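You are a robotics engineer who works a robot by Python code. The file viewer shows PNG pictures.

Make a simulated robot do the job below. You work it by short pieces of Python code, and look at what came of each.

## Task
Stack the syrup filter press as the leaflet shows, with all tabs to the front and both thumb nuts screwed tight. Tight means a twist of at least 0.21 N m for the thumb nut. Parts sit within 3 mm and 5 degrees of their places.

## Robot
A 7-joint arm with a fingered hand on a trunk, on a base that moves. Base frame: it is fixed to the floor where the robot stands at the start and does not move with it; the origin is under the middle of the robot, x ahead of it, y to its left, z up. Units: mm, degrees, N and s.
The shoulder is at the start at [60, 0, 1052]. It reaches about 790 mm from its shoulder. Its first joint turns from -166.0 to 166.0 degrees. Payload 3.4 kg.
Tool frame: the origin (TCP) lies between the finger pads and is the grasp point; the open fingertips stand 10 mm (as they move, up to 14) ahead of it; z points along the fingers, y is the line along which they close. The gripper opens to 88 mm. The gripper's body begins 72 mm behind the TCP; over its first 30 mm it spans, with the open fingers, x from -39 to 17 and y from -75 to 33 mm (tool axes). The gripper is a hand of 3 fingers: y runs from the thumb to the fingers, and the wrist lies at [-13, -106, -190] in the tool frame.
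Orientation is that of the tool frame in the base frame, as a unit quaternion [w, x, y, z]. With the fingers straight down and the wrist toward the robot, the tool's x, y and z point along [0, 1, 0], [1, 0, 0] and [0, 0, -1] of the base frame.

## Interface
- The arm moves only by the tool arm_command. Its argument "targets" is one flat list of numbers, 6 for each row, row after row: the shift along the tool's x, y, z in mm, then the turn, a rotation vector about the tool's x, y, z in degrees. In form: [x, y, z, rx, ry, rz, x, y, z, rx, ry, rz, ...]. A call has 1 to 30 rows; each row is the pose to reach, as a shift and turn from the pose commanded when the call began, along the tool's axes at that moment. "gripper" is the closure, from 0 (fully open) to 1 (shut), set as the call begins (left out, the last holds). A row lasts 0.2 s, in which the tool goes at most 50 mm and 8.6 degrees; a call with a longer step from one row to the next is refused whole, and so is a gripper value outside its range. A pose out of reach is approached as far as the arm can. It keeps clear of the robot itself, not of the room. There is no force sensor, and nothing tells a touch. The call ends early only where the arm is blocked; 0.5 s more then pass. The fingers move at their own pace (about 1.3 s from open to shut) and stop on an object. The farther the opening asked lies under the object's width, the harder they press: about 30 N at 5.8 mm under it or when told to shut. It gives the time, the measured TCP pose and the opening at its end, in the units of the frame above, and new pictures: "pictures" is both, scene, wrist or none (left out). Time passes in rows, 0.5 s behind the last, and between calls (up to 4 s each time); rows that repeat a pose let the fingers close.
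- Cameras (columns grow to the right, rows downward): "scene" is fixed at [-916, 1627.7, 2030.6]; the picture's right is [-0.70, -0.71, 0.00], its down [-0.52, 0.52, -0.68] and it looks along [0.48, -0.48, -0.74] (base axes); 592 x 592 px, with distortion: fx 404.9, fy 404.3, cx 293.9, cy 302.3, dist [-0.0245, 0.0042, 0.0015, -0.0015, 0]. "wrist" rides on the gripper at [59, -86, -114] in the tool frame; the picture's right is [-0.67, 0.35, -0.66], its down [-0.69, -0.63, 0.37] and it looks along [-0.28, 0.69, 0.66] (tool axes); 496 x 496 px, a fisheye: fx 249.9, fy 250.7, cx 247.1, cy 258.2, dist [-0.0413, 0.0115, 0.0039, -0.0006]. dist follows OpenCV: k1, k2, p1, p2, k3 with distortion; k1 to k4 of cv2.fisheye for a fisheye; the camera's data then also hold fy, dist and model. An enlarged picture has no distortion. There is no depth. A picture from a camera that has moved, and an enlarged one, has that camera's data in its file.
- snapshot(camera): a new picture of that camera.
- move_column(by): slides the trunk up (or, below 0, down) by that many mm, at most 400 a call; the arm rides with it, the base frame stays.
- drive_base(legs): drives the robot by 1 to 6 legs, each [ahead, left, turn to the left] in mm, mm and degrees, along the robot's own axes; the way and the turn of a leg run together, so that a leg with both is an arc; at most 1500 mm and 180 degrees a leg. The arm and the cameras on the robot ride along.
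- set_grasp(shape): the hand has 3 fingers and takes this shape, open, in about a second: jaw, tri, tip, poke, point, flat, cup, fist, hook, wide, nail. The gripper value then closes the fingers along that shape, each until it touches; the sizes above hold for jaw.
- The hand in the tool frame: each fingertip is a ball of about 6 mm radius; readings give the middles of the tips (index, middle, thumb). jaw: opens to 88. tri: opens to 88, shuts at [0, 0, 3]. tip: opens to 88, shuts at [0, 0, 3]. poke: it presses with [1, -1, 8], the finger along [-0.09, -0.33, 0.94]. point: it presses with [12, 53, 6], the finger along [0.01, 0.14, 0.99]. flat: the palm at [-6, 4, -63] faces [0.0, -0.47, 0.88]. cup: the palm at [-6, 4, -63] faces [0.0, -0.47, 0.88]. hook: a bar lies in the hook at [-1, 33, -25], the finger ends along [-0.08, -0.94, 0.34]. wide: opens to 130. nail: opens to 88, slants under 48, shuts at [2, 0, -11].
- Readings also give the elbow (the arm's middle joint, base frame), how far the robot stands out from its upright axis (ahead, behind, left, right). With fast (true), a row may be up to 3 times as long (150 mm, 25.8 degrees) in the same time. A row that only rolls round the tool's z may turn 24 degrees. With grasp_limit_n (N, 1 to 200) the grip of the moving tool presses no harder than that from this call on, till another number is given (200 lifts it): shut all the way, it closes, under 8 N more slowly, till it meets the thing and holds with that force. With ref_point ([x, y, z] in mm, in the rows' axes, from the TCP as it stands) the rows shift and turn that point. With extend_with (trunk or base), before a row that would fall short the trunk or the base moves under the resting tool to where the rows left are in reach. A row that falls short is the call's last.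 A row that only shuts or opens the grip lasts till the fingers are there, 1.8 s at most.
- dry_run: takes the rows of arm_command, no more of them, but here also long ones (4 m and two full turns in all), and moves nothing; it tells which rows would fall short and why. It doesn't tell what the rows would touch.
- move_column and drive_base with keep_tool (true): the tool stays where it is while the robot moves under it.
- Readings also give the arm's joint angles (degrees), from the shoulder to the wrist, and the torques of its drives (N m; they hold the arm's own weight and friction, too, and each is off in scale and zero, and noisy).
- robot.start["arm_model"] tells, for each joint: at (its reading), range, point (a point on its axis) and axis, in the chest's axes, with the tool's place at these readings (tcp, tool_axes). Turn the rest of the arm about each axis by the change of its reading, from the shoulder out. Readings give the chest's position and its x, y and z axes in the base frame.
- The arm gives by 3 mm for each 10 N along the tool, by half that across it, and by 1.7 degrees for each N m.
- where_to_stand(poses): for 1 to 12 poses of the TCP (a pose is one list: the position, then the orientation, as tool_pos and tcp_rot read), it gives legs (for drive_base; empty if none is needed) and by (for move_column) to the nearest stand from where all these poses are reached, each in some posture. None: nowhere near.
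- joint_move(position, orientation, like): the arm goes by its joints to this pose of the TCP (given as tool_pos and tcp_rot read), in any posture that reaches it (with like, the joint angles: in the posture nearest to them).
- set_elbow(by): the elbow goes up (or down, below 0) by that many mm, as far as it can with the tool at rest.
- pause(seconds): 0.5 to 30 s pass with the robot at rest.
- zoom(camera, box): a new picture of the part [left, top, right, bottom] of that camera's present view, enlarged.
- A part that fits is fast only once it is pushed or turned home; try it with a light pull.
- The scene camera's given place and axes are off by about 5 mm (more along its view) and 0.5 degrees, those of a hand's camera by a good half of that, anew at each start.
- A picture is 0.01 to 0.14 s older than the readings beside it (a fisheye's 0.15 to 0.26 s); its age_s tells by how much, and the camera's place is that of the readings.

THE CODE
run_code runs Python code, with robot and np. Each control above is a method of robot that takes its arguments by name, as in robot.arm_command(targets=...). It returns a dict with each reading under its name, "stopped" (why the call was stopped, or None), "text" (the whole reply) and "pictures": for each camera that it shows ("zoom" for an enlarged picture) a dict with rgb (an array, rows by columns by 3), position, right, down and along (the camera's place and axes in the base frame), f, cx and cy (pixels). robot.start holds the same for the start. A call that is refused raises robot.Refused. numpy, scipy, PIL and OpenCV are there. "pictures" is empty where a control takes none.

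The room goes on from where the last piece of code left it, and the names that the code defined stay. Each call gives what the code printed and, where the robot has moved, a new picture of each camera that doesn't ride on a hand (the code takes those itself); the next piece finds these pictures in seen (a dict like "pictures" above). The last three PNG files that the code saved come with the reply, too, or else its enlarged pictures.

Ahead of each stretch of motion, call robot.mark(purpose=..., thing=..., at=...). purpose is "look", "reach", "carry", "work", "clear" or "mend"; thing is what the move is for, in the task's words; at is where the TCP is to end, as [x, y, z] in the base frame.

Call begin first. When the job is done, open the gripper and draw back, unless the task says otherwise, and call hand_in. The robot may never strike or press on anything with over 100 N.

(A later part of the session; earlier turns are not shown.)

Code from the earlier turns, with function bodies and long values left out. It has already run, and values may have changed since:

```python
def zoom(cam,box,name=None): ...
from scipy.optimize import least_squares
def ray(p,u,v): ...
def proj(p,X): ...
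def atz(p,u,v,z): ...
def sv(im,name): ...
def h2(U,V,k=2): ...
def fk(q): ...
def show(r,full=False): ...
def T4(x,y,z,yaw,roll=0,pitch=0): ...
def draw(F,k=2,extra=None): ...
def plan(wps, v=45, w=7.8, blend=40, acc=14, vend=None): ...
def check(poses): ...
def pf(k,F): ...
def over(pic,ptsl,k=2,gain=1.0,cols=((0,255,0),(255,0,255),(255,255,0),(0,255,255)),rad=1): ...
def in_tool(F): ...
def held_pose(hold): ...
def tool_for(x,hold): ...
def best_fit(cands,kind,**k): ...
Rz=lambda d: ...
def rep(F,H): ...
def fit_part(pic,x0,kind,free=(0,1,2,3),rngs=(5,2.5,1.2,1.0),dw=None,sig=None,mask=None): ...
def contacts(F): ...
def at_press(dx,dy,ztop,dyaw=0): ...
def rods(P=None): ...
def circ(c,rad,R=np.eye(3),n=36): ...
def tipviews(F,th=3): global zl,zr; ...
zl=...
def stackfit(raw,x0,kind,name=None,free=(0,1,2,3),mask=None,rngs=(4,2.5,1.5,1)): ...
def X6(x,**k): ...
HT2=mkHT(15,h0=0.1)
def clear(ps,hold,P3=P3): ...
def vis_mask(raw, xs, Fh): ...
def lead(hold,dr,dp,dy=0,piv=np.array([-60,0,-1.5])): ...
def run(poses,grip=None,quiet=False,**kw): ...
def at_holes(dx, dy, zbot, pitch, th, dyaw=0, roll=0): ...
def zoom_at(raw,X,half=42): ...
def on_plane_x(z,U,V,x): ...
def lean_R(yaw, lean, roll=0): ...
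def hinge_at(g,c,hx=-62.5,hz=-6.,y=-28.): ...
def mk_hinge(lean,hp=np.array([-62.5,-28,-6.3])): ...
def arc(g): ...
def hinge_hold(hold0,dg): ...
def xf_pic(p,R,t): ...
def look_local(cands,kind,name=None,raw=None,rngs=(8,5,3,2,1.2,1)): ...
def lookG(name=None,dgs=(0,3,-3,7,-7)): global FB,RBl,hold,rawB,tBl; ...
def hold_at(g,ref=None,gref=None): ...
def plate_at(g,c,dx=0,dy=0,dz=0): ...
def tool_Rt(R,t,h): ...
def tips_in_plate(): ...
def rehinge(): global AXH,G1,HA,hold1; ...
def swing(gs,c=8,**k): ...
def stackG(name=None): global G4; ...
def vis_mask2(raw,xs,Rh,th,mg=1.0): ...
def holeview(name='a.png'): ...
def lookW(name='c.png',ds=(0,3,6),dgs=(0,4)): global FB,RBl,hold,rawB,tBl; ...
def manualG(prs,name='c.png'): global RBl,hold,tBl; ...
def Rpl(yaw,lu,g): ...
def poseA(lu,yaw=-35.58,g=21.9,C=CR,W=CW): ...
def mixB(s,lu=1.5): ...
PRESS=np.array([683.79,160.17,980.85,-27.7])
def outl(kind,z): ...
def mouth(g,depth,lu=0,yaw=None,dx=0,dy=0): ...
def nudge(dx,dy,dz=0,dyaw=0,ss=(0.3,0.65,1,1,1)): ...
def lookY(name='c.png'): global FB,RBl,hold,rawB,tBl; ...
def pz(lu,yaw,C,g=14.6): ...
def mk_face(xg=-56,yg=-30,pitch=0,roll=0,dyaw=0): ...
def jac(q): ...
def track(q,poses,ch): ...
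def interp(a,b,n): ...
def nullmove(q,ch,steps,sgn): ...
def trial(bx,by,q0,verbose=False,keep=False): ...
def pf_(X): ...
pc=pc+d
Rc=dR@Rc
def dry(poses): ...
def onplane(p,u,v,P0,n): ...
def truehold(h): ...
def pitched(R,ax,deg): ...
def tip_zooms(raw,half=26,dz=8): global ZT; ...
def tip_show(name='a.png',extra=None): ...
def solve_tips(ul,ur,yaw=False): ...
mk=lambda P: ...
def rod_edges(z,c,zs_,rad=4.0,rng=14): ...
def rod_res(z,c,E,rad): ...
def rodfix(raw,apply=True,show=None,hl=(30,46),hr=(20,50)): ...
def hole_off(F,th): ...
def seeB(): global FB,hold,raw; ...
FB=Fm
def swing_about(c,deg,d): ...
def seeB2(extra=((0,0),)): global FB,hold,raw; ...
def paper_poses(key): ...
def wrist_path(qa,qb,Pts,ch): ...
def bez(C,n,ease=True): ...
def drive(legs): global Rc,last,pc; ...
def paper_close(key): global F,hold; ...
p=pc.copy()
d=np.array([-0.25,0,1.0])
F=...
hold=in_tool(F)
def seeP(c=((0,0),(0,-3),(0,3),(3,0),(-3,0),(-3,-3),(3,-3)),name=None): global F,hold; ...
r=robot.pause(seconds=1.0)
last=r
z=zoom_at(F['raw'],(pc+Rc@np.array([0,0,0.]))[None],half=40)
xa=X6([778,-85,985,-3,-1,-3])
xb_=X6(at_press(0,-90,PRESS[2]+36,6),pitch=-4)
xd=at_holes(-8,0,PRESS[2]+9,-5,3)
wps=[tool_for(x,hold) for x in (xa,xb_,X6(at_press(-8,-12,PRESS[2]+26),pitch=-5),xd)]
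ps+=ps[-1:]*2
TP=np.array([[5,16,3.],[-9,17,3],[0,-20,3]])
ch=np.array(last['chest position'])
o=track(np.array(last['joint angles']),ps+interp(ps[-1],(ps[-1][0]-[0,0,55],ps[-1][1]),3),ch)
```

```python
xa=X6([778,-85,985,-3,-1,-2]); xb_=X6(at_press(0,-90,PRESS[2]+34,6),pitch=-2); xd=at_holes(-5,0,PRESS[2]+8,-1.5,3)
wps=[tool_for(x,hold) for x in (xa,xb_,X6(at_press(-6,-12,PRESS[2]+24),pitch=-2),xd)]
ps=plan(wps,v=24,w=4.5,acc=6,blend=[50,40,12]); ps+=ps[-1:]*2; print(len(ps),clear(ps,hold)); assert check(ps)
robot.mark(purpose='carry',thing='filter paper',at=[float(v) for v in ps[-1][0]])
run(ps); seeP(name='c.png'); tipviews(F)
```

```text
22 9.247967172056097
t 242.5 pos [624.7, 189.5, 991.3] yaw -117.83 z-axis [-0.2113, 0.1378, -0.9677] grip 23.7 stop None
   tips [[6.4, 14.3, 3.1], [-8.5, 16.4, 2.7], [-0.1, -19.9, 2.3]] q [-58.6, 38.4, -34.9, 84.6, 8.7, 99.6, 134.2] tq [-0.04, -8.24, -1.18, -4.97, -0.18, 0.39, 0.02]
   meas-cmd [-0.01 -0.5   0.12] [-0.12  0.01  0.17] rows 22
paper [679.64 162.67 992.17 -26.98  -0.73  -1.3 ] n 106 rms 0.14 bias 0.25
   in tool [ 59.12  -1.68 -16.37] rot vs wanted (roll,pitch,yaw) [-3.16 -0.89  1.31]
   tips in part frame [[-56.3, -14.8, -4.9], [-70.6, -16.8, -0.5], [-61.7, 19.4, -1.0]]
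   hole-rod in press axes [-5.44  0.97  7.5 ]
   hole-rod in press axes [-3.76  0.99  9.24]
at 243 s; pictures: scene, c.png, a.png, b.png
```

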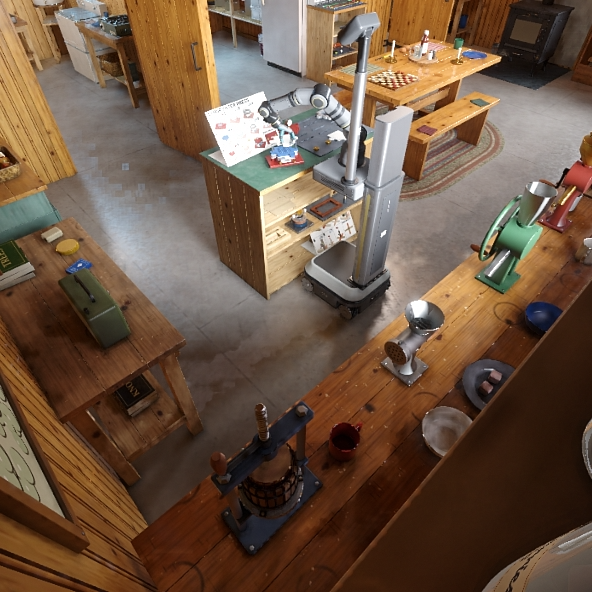

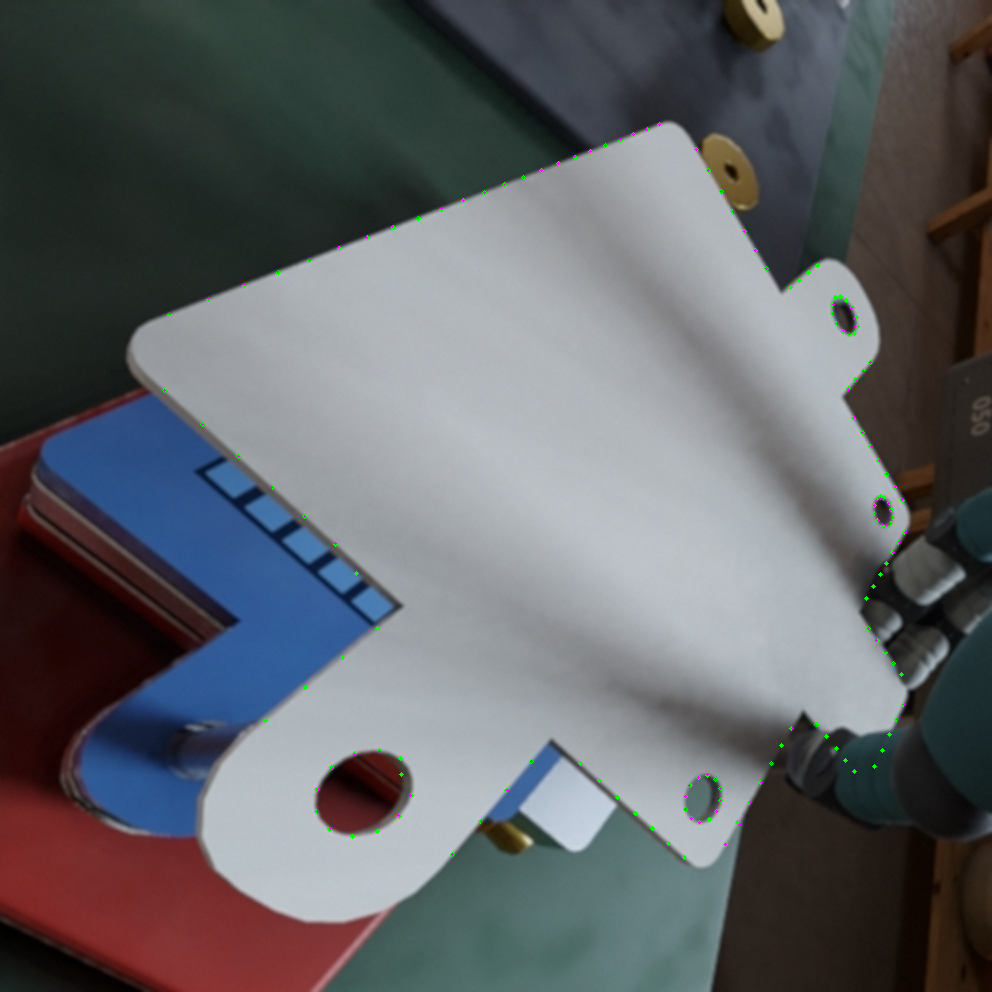

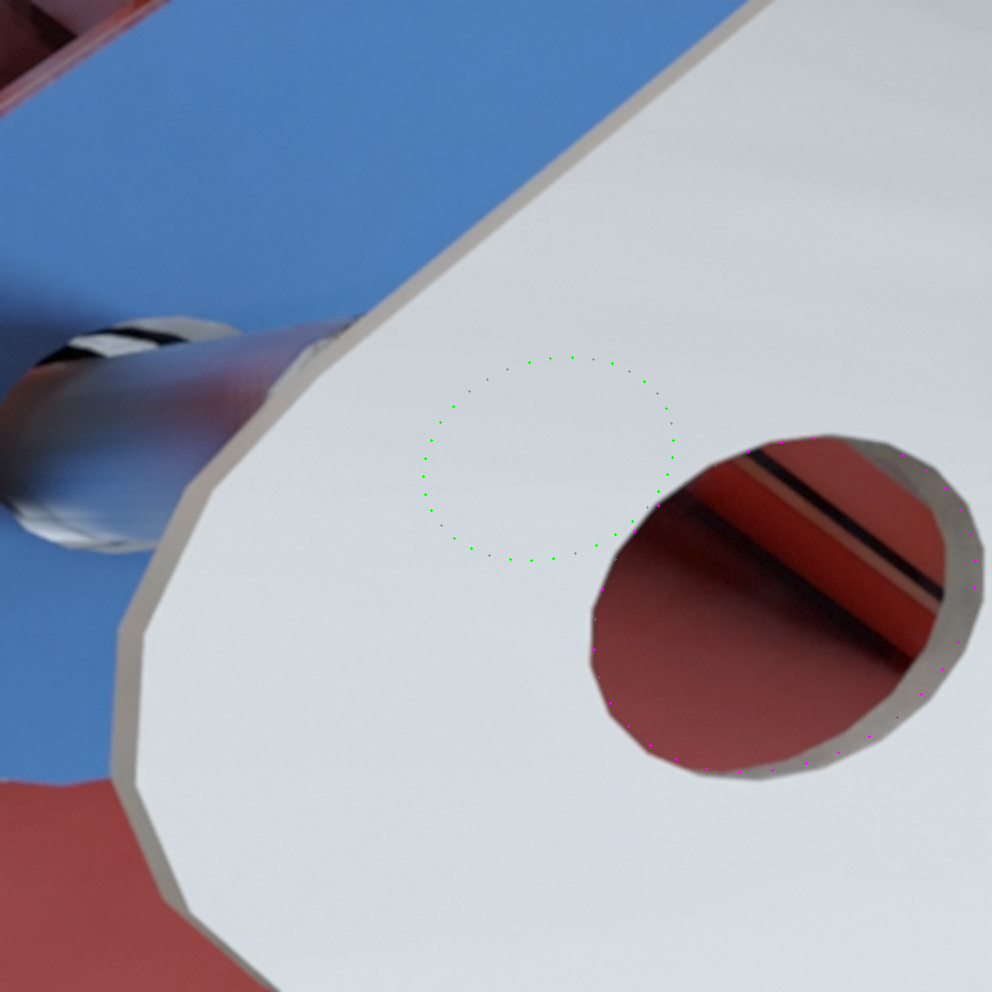

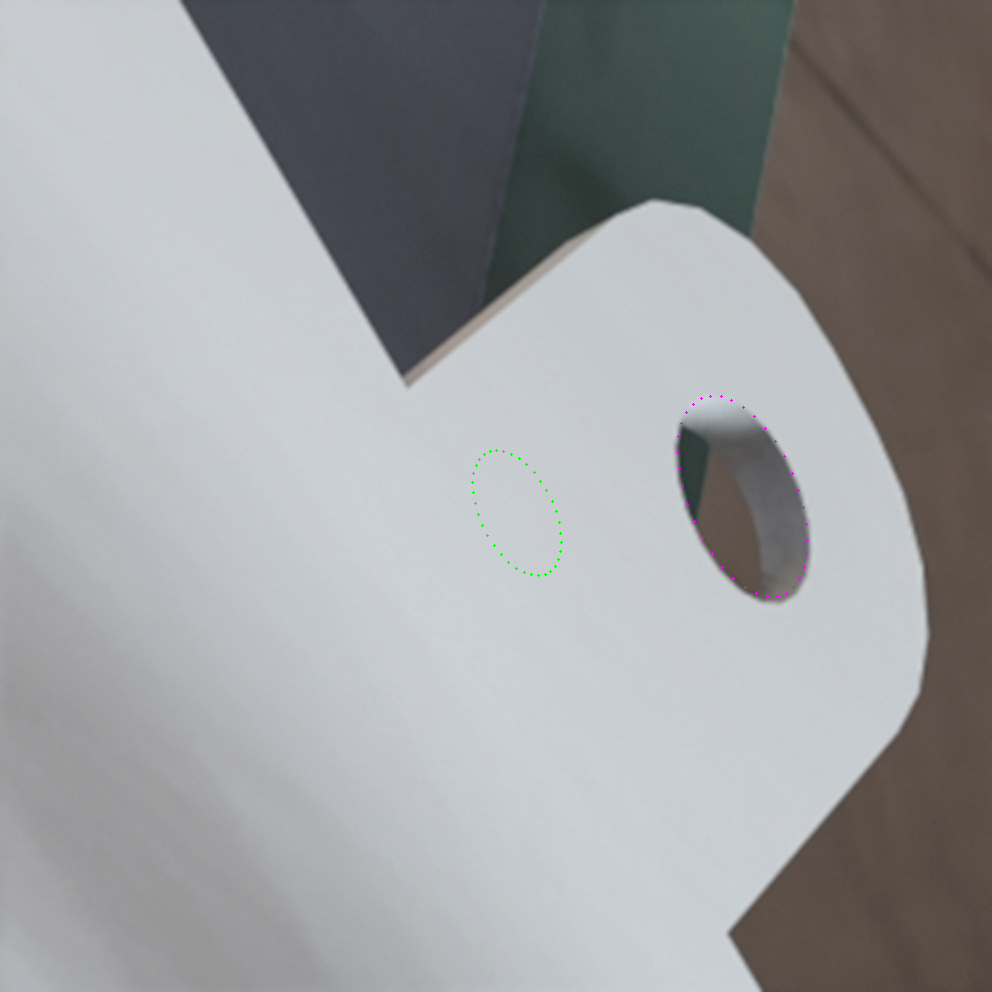

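```python
raw=F['raw']; xs=X6(at_press(0,0,PRESS[2]-54.66))
GB=stackfit(raw,xs,'blue','b.png',mask=vis_mask(raw,xs,F),rngs=(8,5,3,1.5,1))
print(GB['x'][:3]+[0,0,54.66]-PRESS[:3])
```

```text
stack blue [685.06 161.   925.96 -28.69   0.     0.  ] n 12 rms 0.13 bias 0.12
[ 1.76  1.4  -0.18]
at 243 s; pictures: b.png
```

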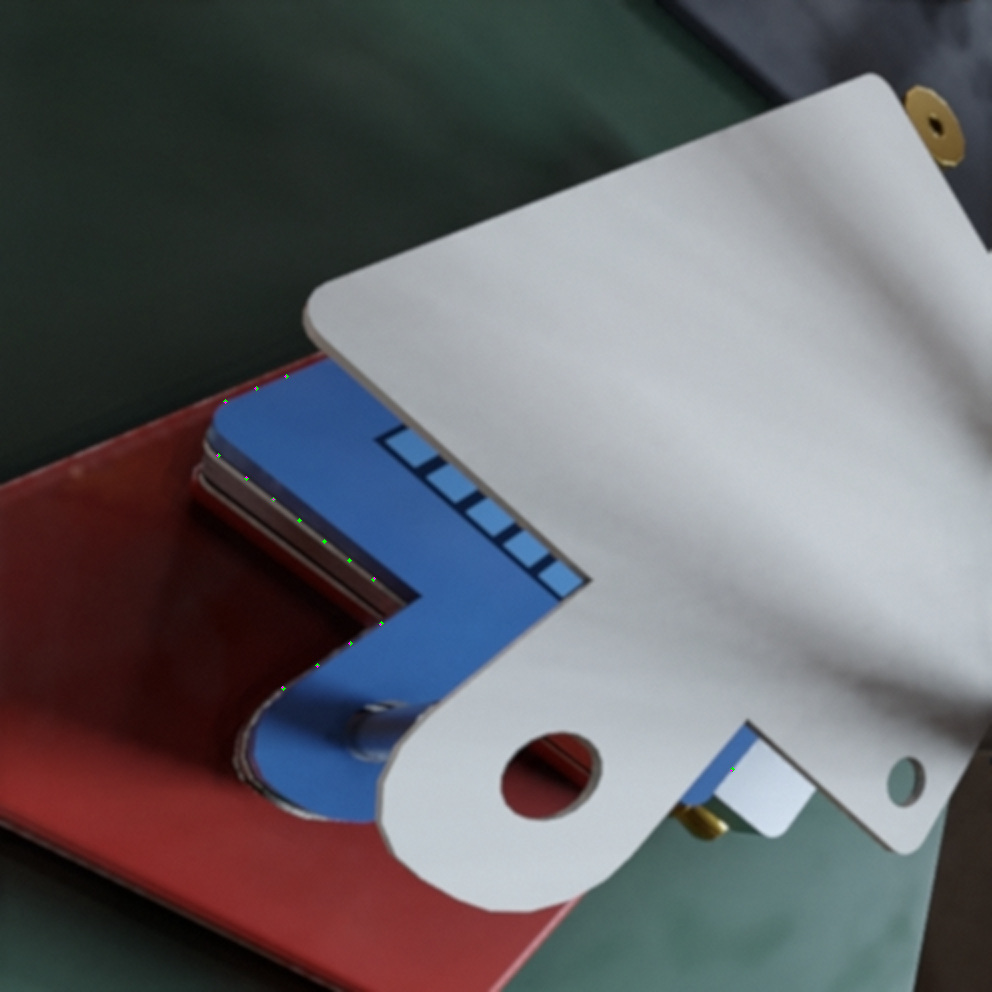

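```python
zb=FB['pic']; R,t=T4(*FB['x'])
for uv in [(458,273),(282,343),(738,530)]:
    o,d=ray(zb,*h2(*uv)); X=o+d*((t-o)@R[:,2])/(d@R[:,2]); print('grid corner',((X-t)@R).round(2))
z=GB['pic']
def solve_pts(z,pairs,x0,free=(0,1,2)):
    Mo=np.array([p[0] for p in pairs],float); U=np.array([h2(*p[1]) for p in pairs]); x=np.array(x0,float); free=list(free)
    def f(v):
        y=x.copy(); y[free]=v; R,t=T4(*y); return (proj(z,(R@Mo.T).T+t)-U).ravel()
    s=least_squares(f,x[free]); x[free]=s.x; print('pts',x.round(2),s.fun.round(2)); return x
x=solve_pts(z,[((13,50,0),(421,596)),((36.6,36.6,0),(374,439)),((0,68,0),(383,731))],X6(xs,yaw=-27.9))
x=solve_pts(z,[((13,50,0),(421,596)),((36.6,36.6,0),(374,439)),((0,68,0),(383,731)),((-50,42,-13),(714,791)),((-76,14,-13),(815,787))][:4],X6(xs,yaw=-27.9))
GB=fit_part(z,x,'blue',free=(0,1,2),rngs=(1.5,1.2,1),mask=vis_mask(raw,xs,F)); pf('blue',GB); sv(draw(GB),'b.png')
```

```text
grid corner [-32.23 -36.68   0.  ]
grid corner [ 36.82 -35.47  -0.  ]
grid corner [-32.34  35.68   0.  ]
pts [684.37 158.4  926.57 -27.9    0.     0.  ] [ 0.24 -0.12 -0.15  0.09 -0.08  0.03]
pts [684.97 159.84 934.36 -27.9    0.     0.  ] [ 1.77  0.51  0.26 -3.02  0.57  4.07 -3.56 -2.37]
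blue [ 701.39  181.19 1054.98  -27.9     0.      0.  ] n 2 rms 0.00 bias 0.12
at 243 s; pictures: b.png
```

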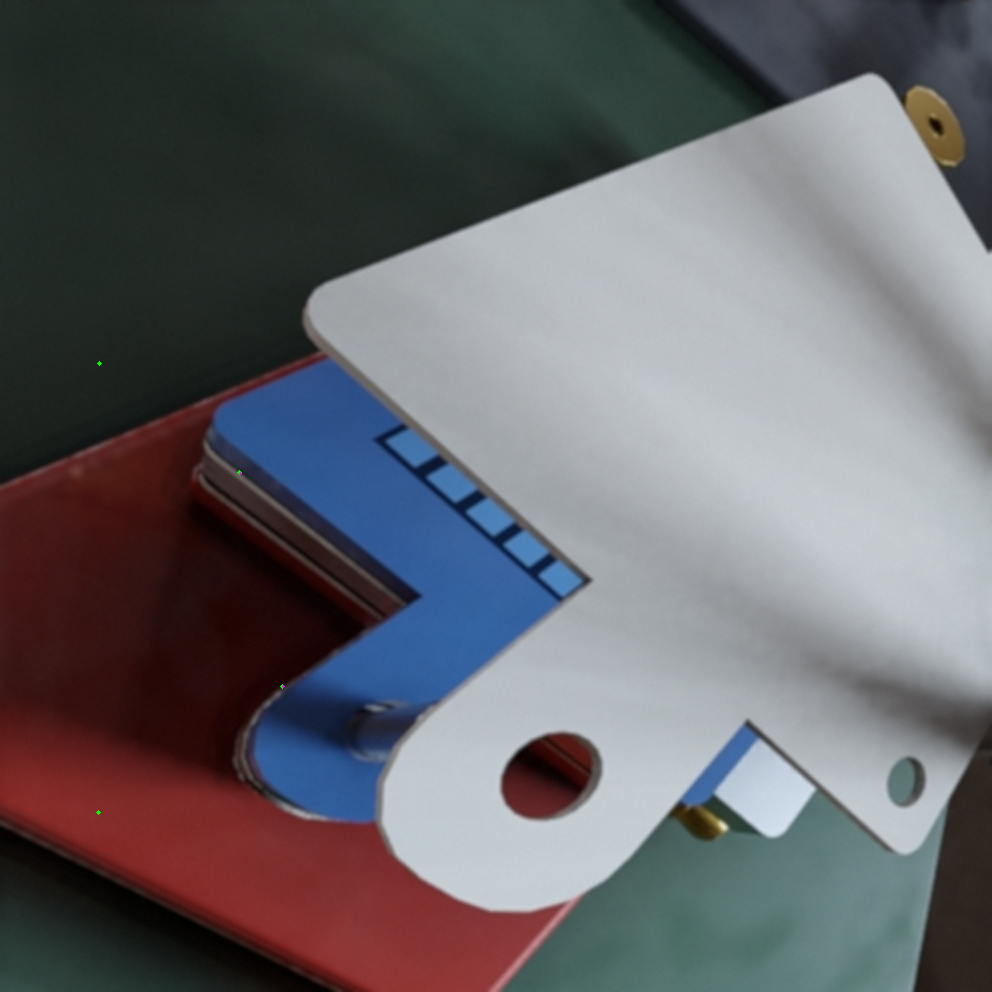

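```python
PRESS[:]=[684.4,158.4,981.2,-27.8]
w=tool_for(at_holes(0,0,PRESS[2]+2.8,-1.5,3),hold)
robot.mark(purpose='carry',thing='filter paper',at=[float(v) for v in w[0]])
ps=plan([w],v=10,w=3,acc=8); ps+=ps[-1:]*2; run(ps); seeP(); tipviews(F)
raw=F['raw']; zS=zoom_at(raw,np.array([PRESS[:3]+Rz(PRESS[3])@np.array([20,55,-54.66])]),half=50)
R,t=T4(*X6(at_press(0,0,PRESS[2]-54.66))); M=np.array([(13,50,0),(36.6,36.6,0),(0,68,0.)])
sv(over(zS,[proj(zS,(R@M.T).T+t),proj(zS,circ(t+R@M[2],4.75))],rad=2),'b.png')
```

```text
t 243.4 pos [630.8, 187.0, 984.2] yaw -118.69 z-axis [-0.2044, 0.1459, -0.968] grip 23.7 stop None
   tips [[6.4, 14.3, 3.1], [-8.5, 16.4, 2.7], [-0.1, -19.9, 2.3]] q [-57.6, 39.4, -34.9, 84.3, 9.4, 98.5, 134.2] tq [-0.24, -8.62, -1.27, -4.78, -0.25, 0.42, -0.01]
   meas-cmd [ 1.    0.45 -1.6 ] [-0.38  0.24  0.11] rows 4
paper [684.35 158.43 986.97 -27.79  -0.07  -1.46] n 103 rms 0.12 bias 0.25
   in tool [ 59.15  -1.69 -16.34] rot vs wanted (roll,pitch,yaw) [-3.24 -0.84  1.32]
   tips in part frame [[-56.3, -14.8, -4.9], [-70.6, -16.8, -0.5], [-61.7, 19.4, -1.0]]
   hole-rod in press axes [0.01 0.   2.68]
   hole-rod in press axes [0.03 0.   2.85]
at 243 s; pictures: scene, a.png, b.png
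```

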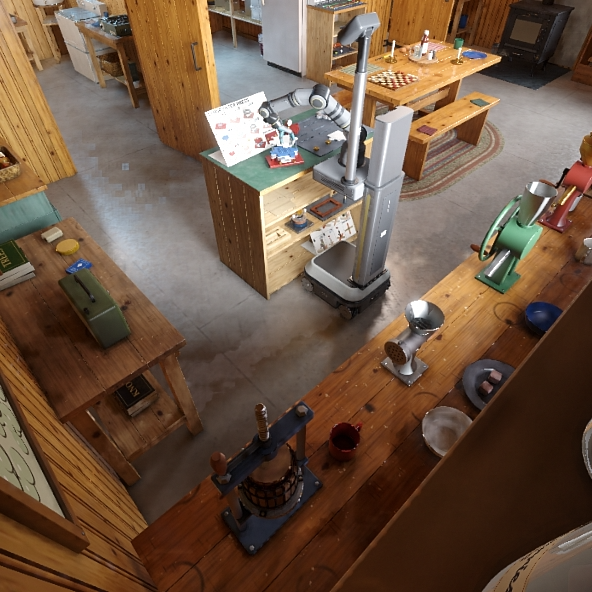

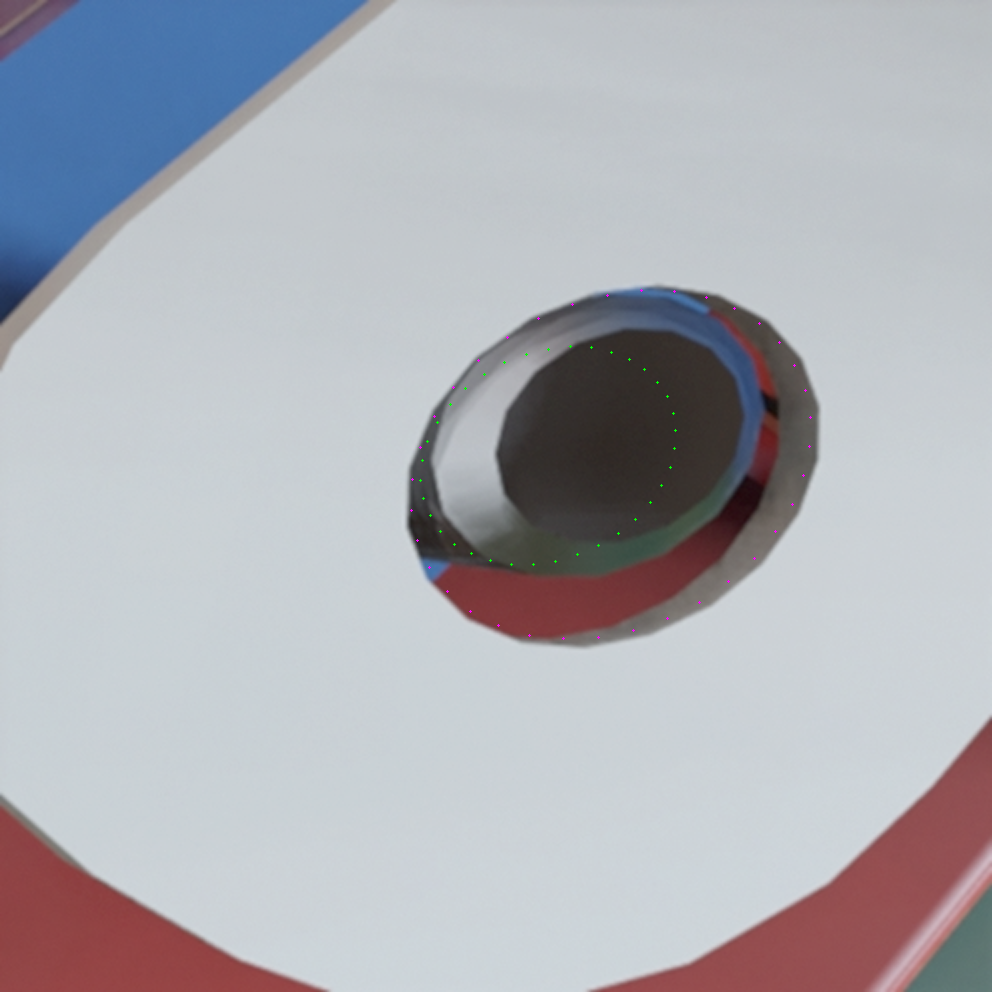

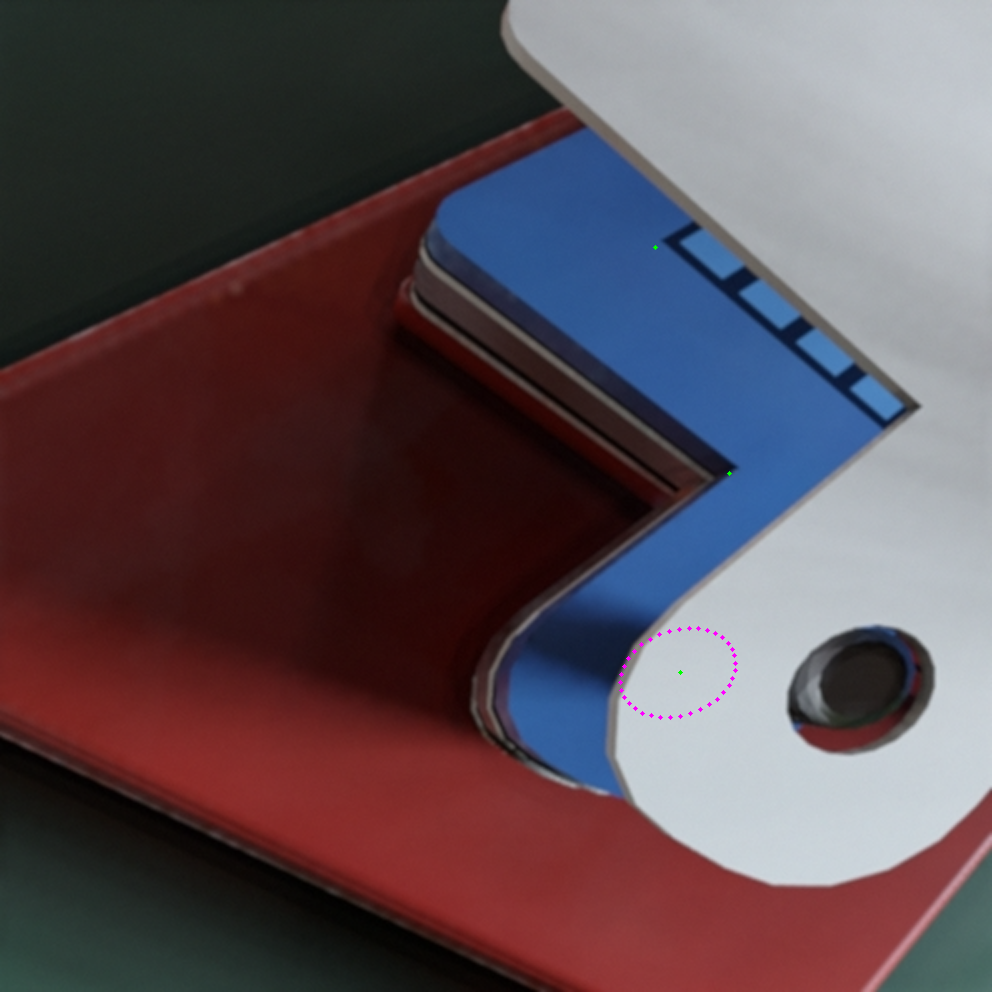

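```python
def solve_press(tipuv,ztip,pairs,zpic,dz,sig=0.45):
    Mo=np.array([p[0] for p in pairs],float); U=np.array([h2(*p[1]) for p in pairs]); Ut=np.array(h2(*tipuv))
    def f(v):
        P=PRESS.copy(); P[:3]=v[:3]; R=Rz(P[3]); t=P[:3]+[v[3],v[4],-dz]
        return np.r_[(proj(ztip,rods(P)[:1])[0]-Ut)/1.5,(proj(zpic,(R@Mo.T).T+t)-U).ravel()/0.6,v[3:]/sig,(v[2]-PRESS[2])/1.5]
    s=least_squares(f,np.r_[PRESS[:3],0,0]); print('press',s.x.round(2),'change',(s.x[:3]-PRESS[:3]).round(2),'res',s.fun.round(1)); return s.x[:3]
v=solve_press((621,436),zl,[((13,50,0),(738,467)),((36.6,36.6,0),(662,240))],zS,54.66)
for dz in (0,1,2): print(dz,Rz(PRESS[3]).T@(atz(zl,*h2(621,436),PRESS[2]+dz)-rods()[0]))
```

```text
press [683.38 157.72 982.84   0.81   0.06] change [-1.02 -0.68  1.64] res [-0.3 -0.1 -0.8  0.3  1.2 -0.2  1.8  0.1  1.1]
0 [-1.02 -1.32  0.  ]
1 [-0.77 -1.18  1.  ]
2 [-0.52 -1.03  2.  ]
at 243 s; pictures: none, as the robot has not moved
```

```python
PRESS[:3]=[683.4,157.7,982.6]
w=tool_for(at_holes(0,0,PRESS[2]+1.2,-1.5,3),hold)
robot.mark(purpose='carry',thing='filter paper',at=[float(v) for v in w[0]])
run([w]*3); seeP(); tipviews(F)
raw=F['raw']; zS=zoom_at(raw,np.array([PRESS[:3]+Rz(PRESS[3])@np.array([20,55,-54.66])]),half=50)
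R,t=T4(*X6(at_press(0,0,PRESS[2]-54.66))); M=np.array([(13,50,0),(36.6,36.6,0),(0,68,0.)])
sv(over(zS,[proj(zS,(R@M.T).T+t),proj(zS,circ(t+R@M[2],4.75))],rad=2),'c.png')
```

```text
t 244.4 pos [629.6, 186.8, 984.2] yaw -118.72 z-axis [-0.1996, 0.1488, -0.9685] grip 23.7 stop None
   tips [[6.4, 14.3, 3.1], [-8.5, 16.4, 2.7], [-0.1, -19.9, 2.3]] q [-57.8, 39.2, -34.9, 84.6, 9.3, 98.4, 134.2] tq [-0.71, -9.08, -1.21, -4.19, -0.23, 0.37, 0.01]
   meas-cmd [ 0.82  0.94 -1.38] [-0.26  0.04  0.08] rows 3
paper [683.33 157.73 986.81 -27.8   -0.01  -1.52] n 104 rms 0.12 bias 0.25
   in tool [ 59.14  -1.68 -16.35] rot vs wanted (roll,pitch,yaw) [-3.24 -0.87  1.31]
   tips in part frame [[-56.3, -14.8, -4.9], [-70.6, -16.8, -0.5], [-61.7, 19.4, -1.0]]
   hole-rod in press axes [ 0.  -0.   1.2]
   hole-rod in press axes [-0.   -0.    1.22]
at 244 s; pictures: scene, a.png, b.png, c.png
```

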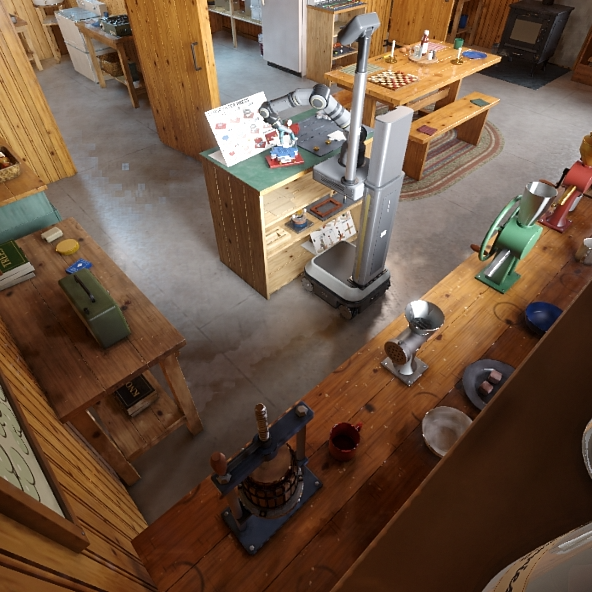

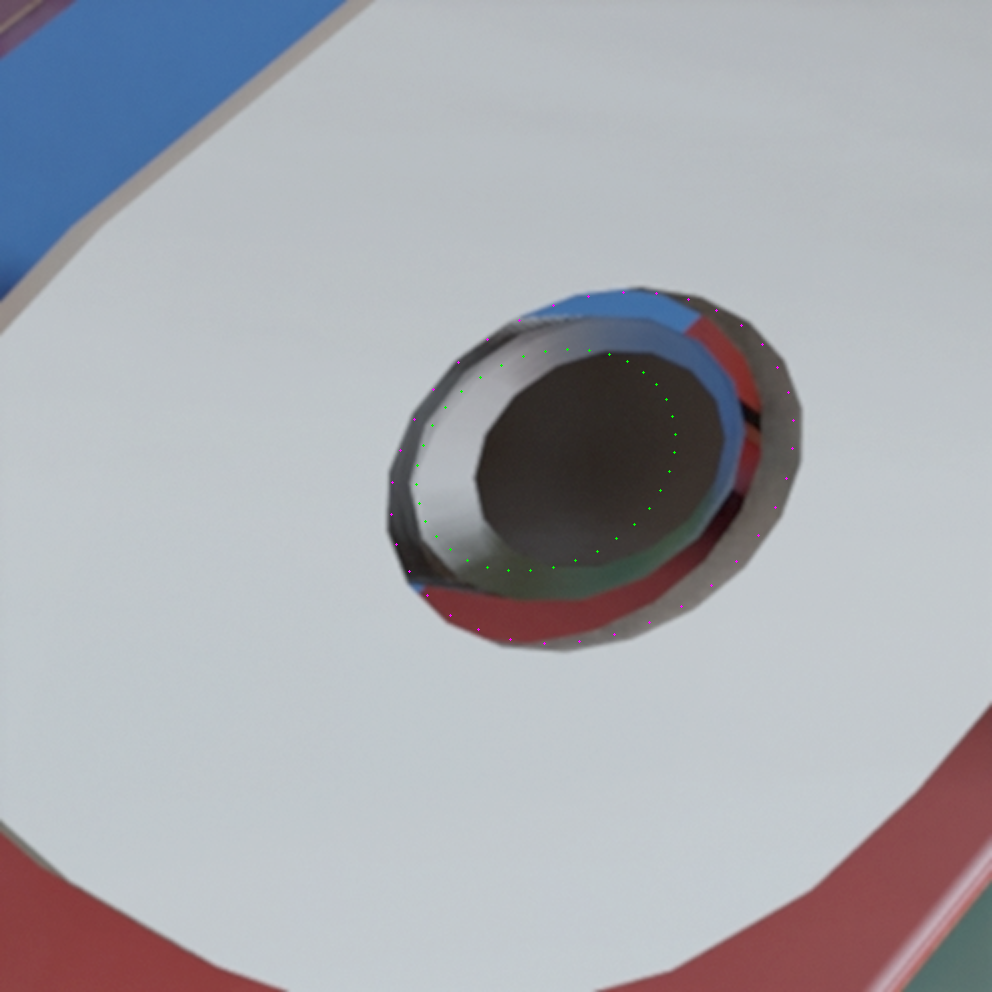

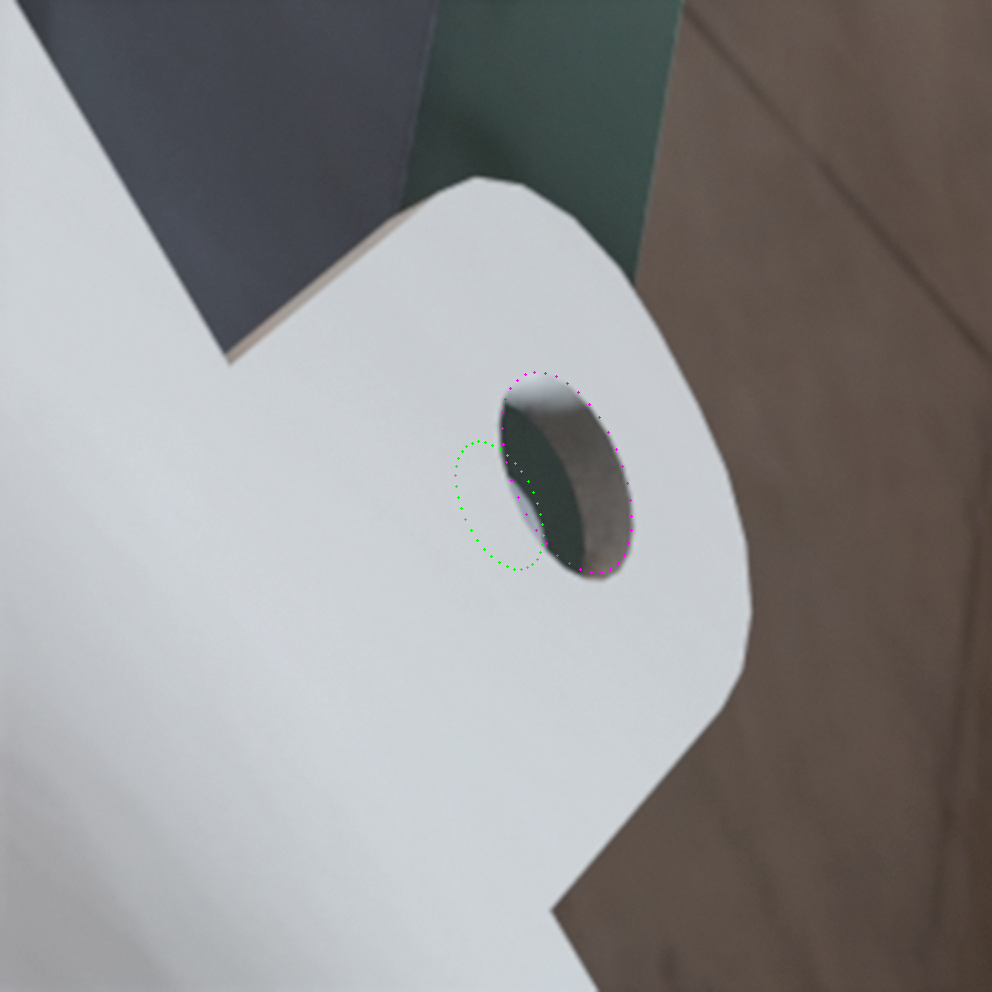

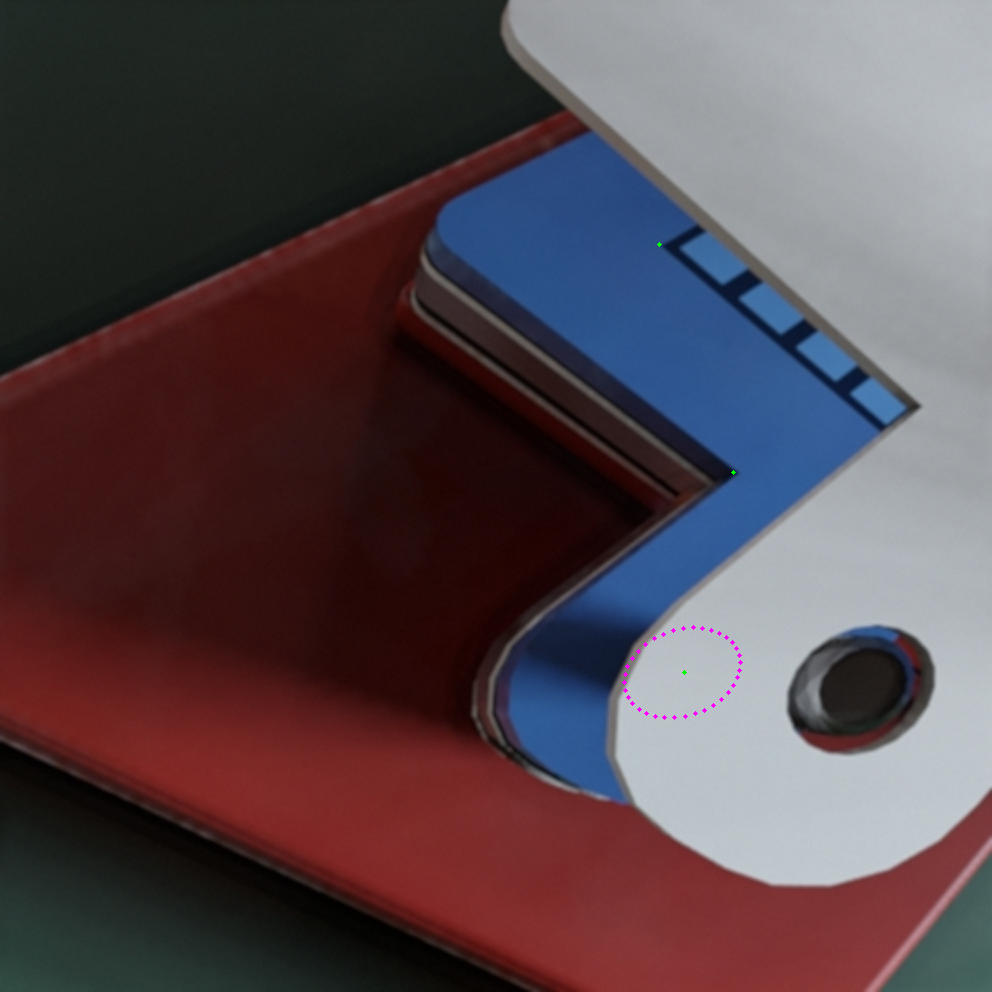

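```python
d=atz(zl,*h2(600,459),PRESS[2]-0.7)-rods()[0]; print(Rz(PRESS[3]).T@d); PRESS[:3]+=d
w0=tool_for(at_holes(0,0,PRESS[2]+1.6,-1.5,3),hold); w1=tool_for(at_holes(0,0,PRESS[2]-5.5,-1.5,3),hold)
robot.mark(purpose='carry',thing='filter paper',at=[float(v) for v in w1[0]])
run([w0,w0]+[(w0[0]+(w1[0]-w0[0])*s,w1[1]) for s in (0.2,0.45,0.75,1,1)]); seeP(name='c.png'); tipviews(F)
```

```text
[-1.19 -0.78 -0.7 ]
t 245.8 pos [627.8, 185.8, 978.8] yaw -118.72 z-axis [-0.1996, 0.1488, -0.9685] grip 20.1 stop None
   tips [[5.4, 15.1, 3.0], [-8.7, 16.8, 4.6], [1.1, -20.1, 3.6]] q [-57.8, 39.4, -34.8, 85.5, 9.4, 97.2, 134.2] tq [0.14, -8.28, -1.27, -4.15, -0.23, 0.36, -0.06]
   meas-cmd [0.44 0.07 0.61] [-0.27  0.02  0.08] rows 7
paper [680.6  156.57 983.97 -28.72   0.53  -6.34] n 113 rms 0.12 bias 0.25
   in tool [ 57.36  -0.33 -20.67] rot vs wanted (roll,pitch,yaw) [-2.71 -5.72  0.56]
   tips in part frame [[-57.1, -15.0, -4.2], [-70.8, -16.7, -0.8], [-61.1, 20.2, -2.2]]
   hole-rod in press axes [ 0.59 -1.51 -0.29]
   hole-rod in press axes [-1.45 -1.49 -1.54]
at 246 s; pictures: scene, c.png, a.png, b.png
```

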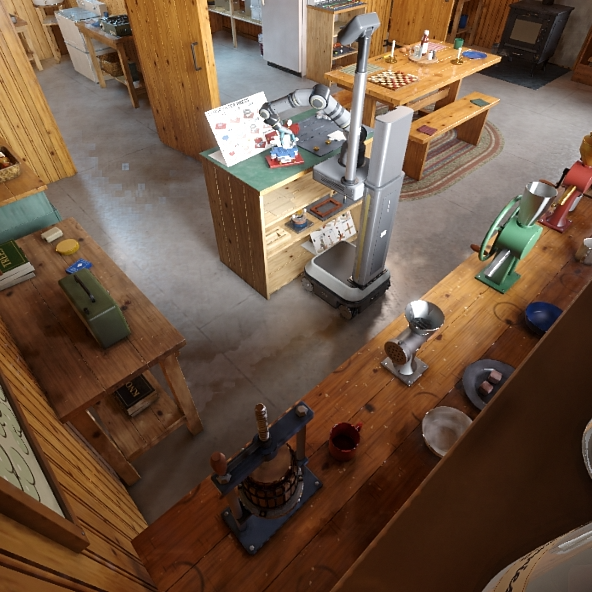

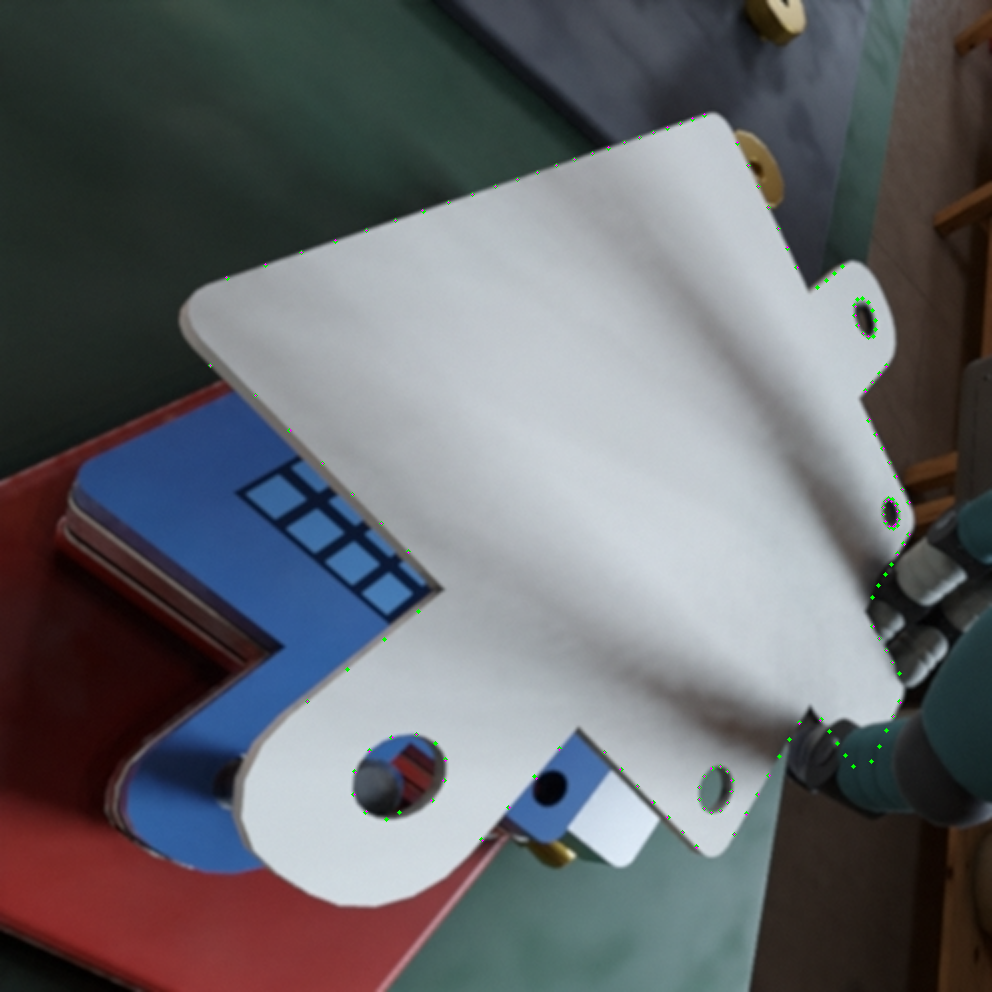

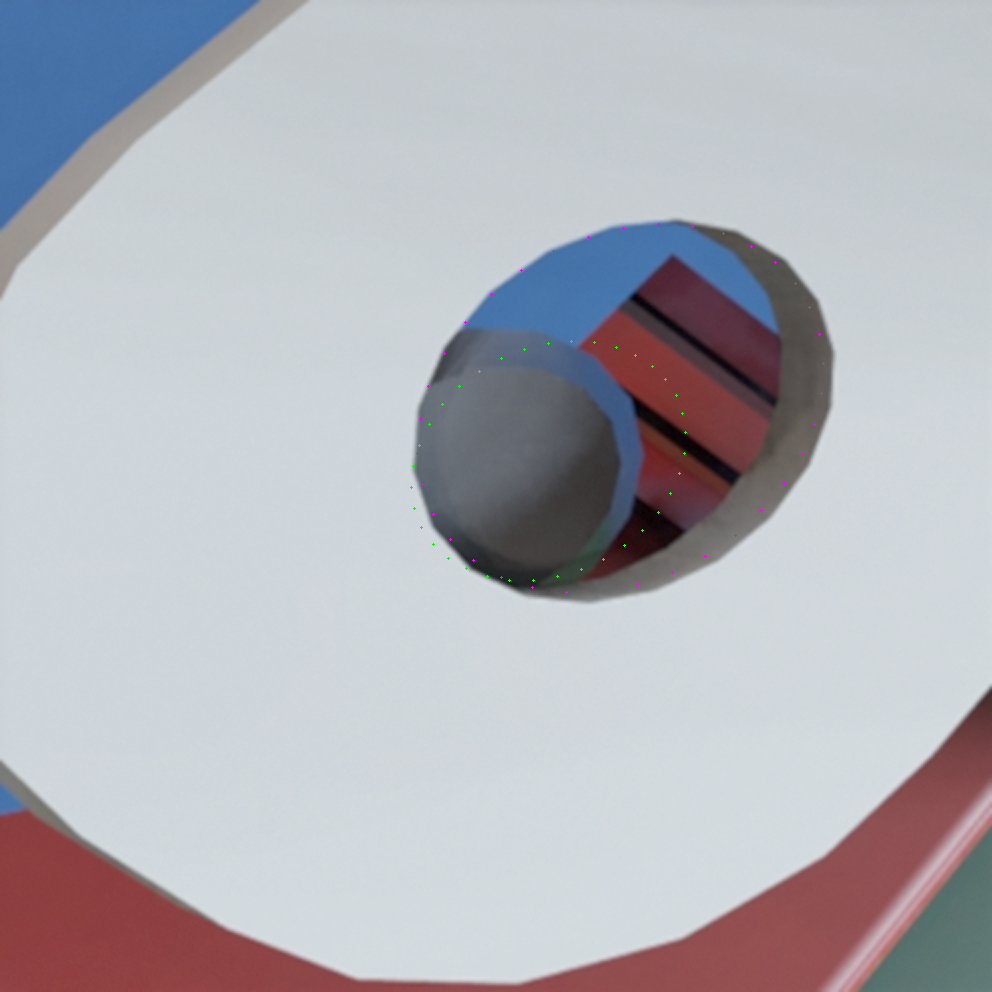

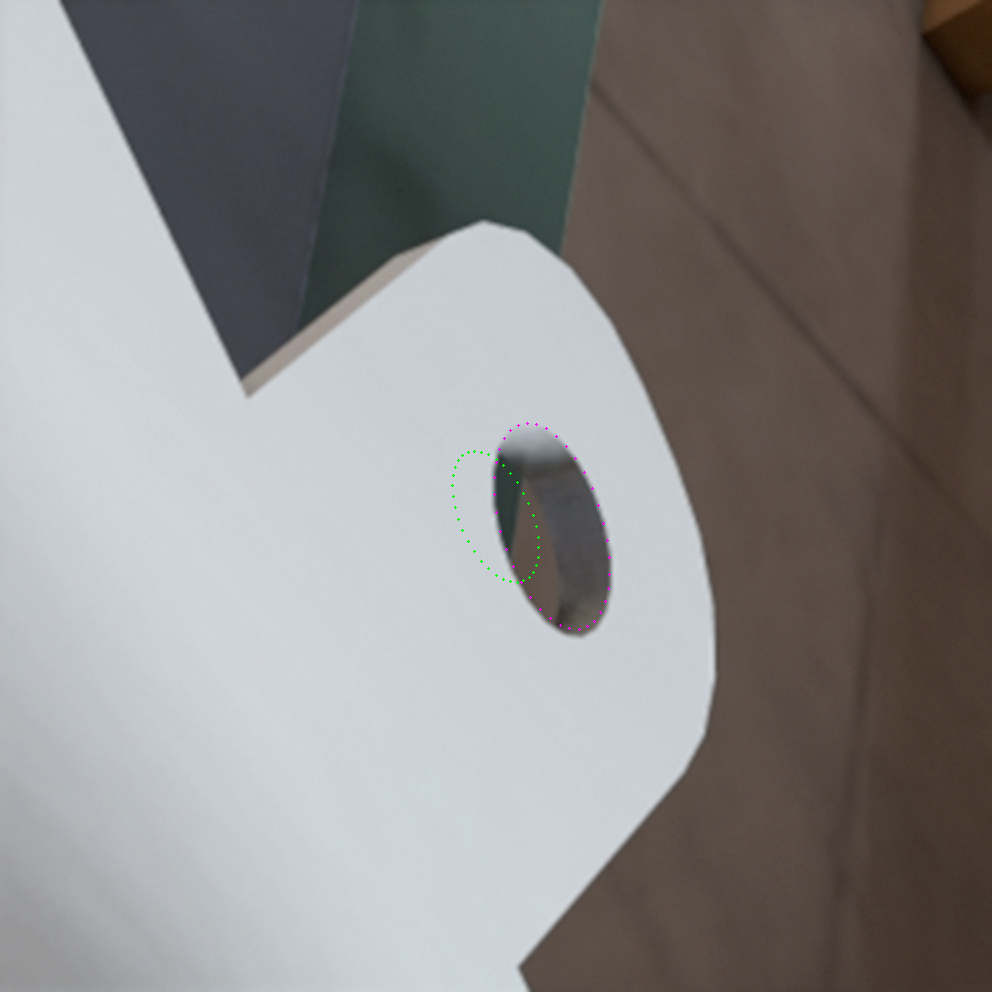

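```python
z=F['pic']
x=solve_pts(z,[((13,50,0),(283,647)),((36.6,36.6,0),(235,492)),((-41,41,0),(550,788))],X6(at_press(0,0,PRESS[2]-54.66)),free=(0,1,2,3))
print(x[:3]+[0,0,54.66]-PRESS[:3])
for dz in (0,-1,-2,-3,-4): print(dz,Rz(PRESS[3]).T@(atz(zl,*h2(497,473),PRESS[2]+dz)-rods()[0]))
zoom('scene',[268,122,308,162],'s.png')
sv(over(zl,[],gain=2.0),'a.png')
```

```text
pts [684.12 158.55 926.65 -27.79   0.     0.  ] [ 0.65 -0.23 -0.46  0.02 -0.24  0.27]
[ 2.14  0.98 -0.59]
0 [0.76 0.94 0.  ]
-1 [ 0.5  0.8 -1. ]
-2 [ 0.25  0.67 -2.  ]
-3 [-0.    0.54 -3.  ]
-4 [-0.26  0.4  -4.  ]
at 246 s; pictures: s.png, a.png
```

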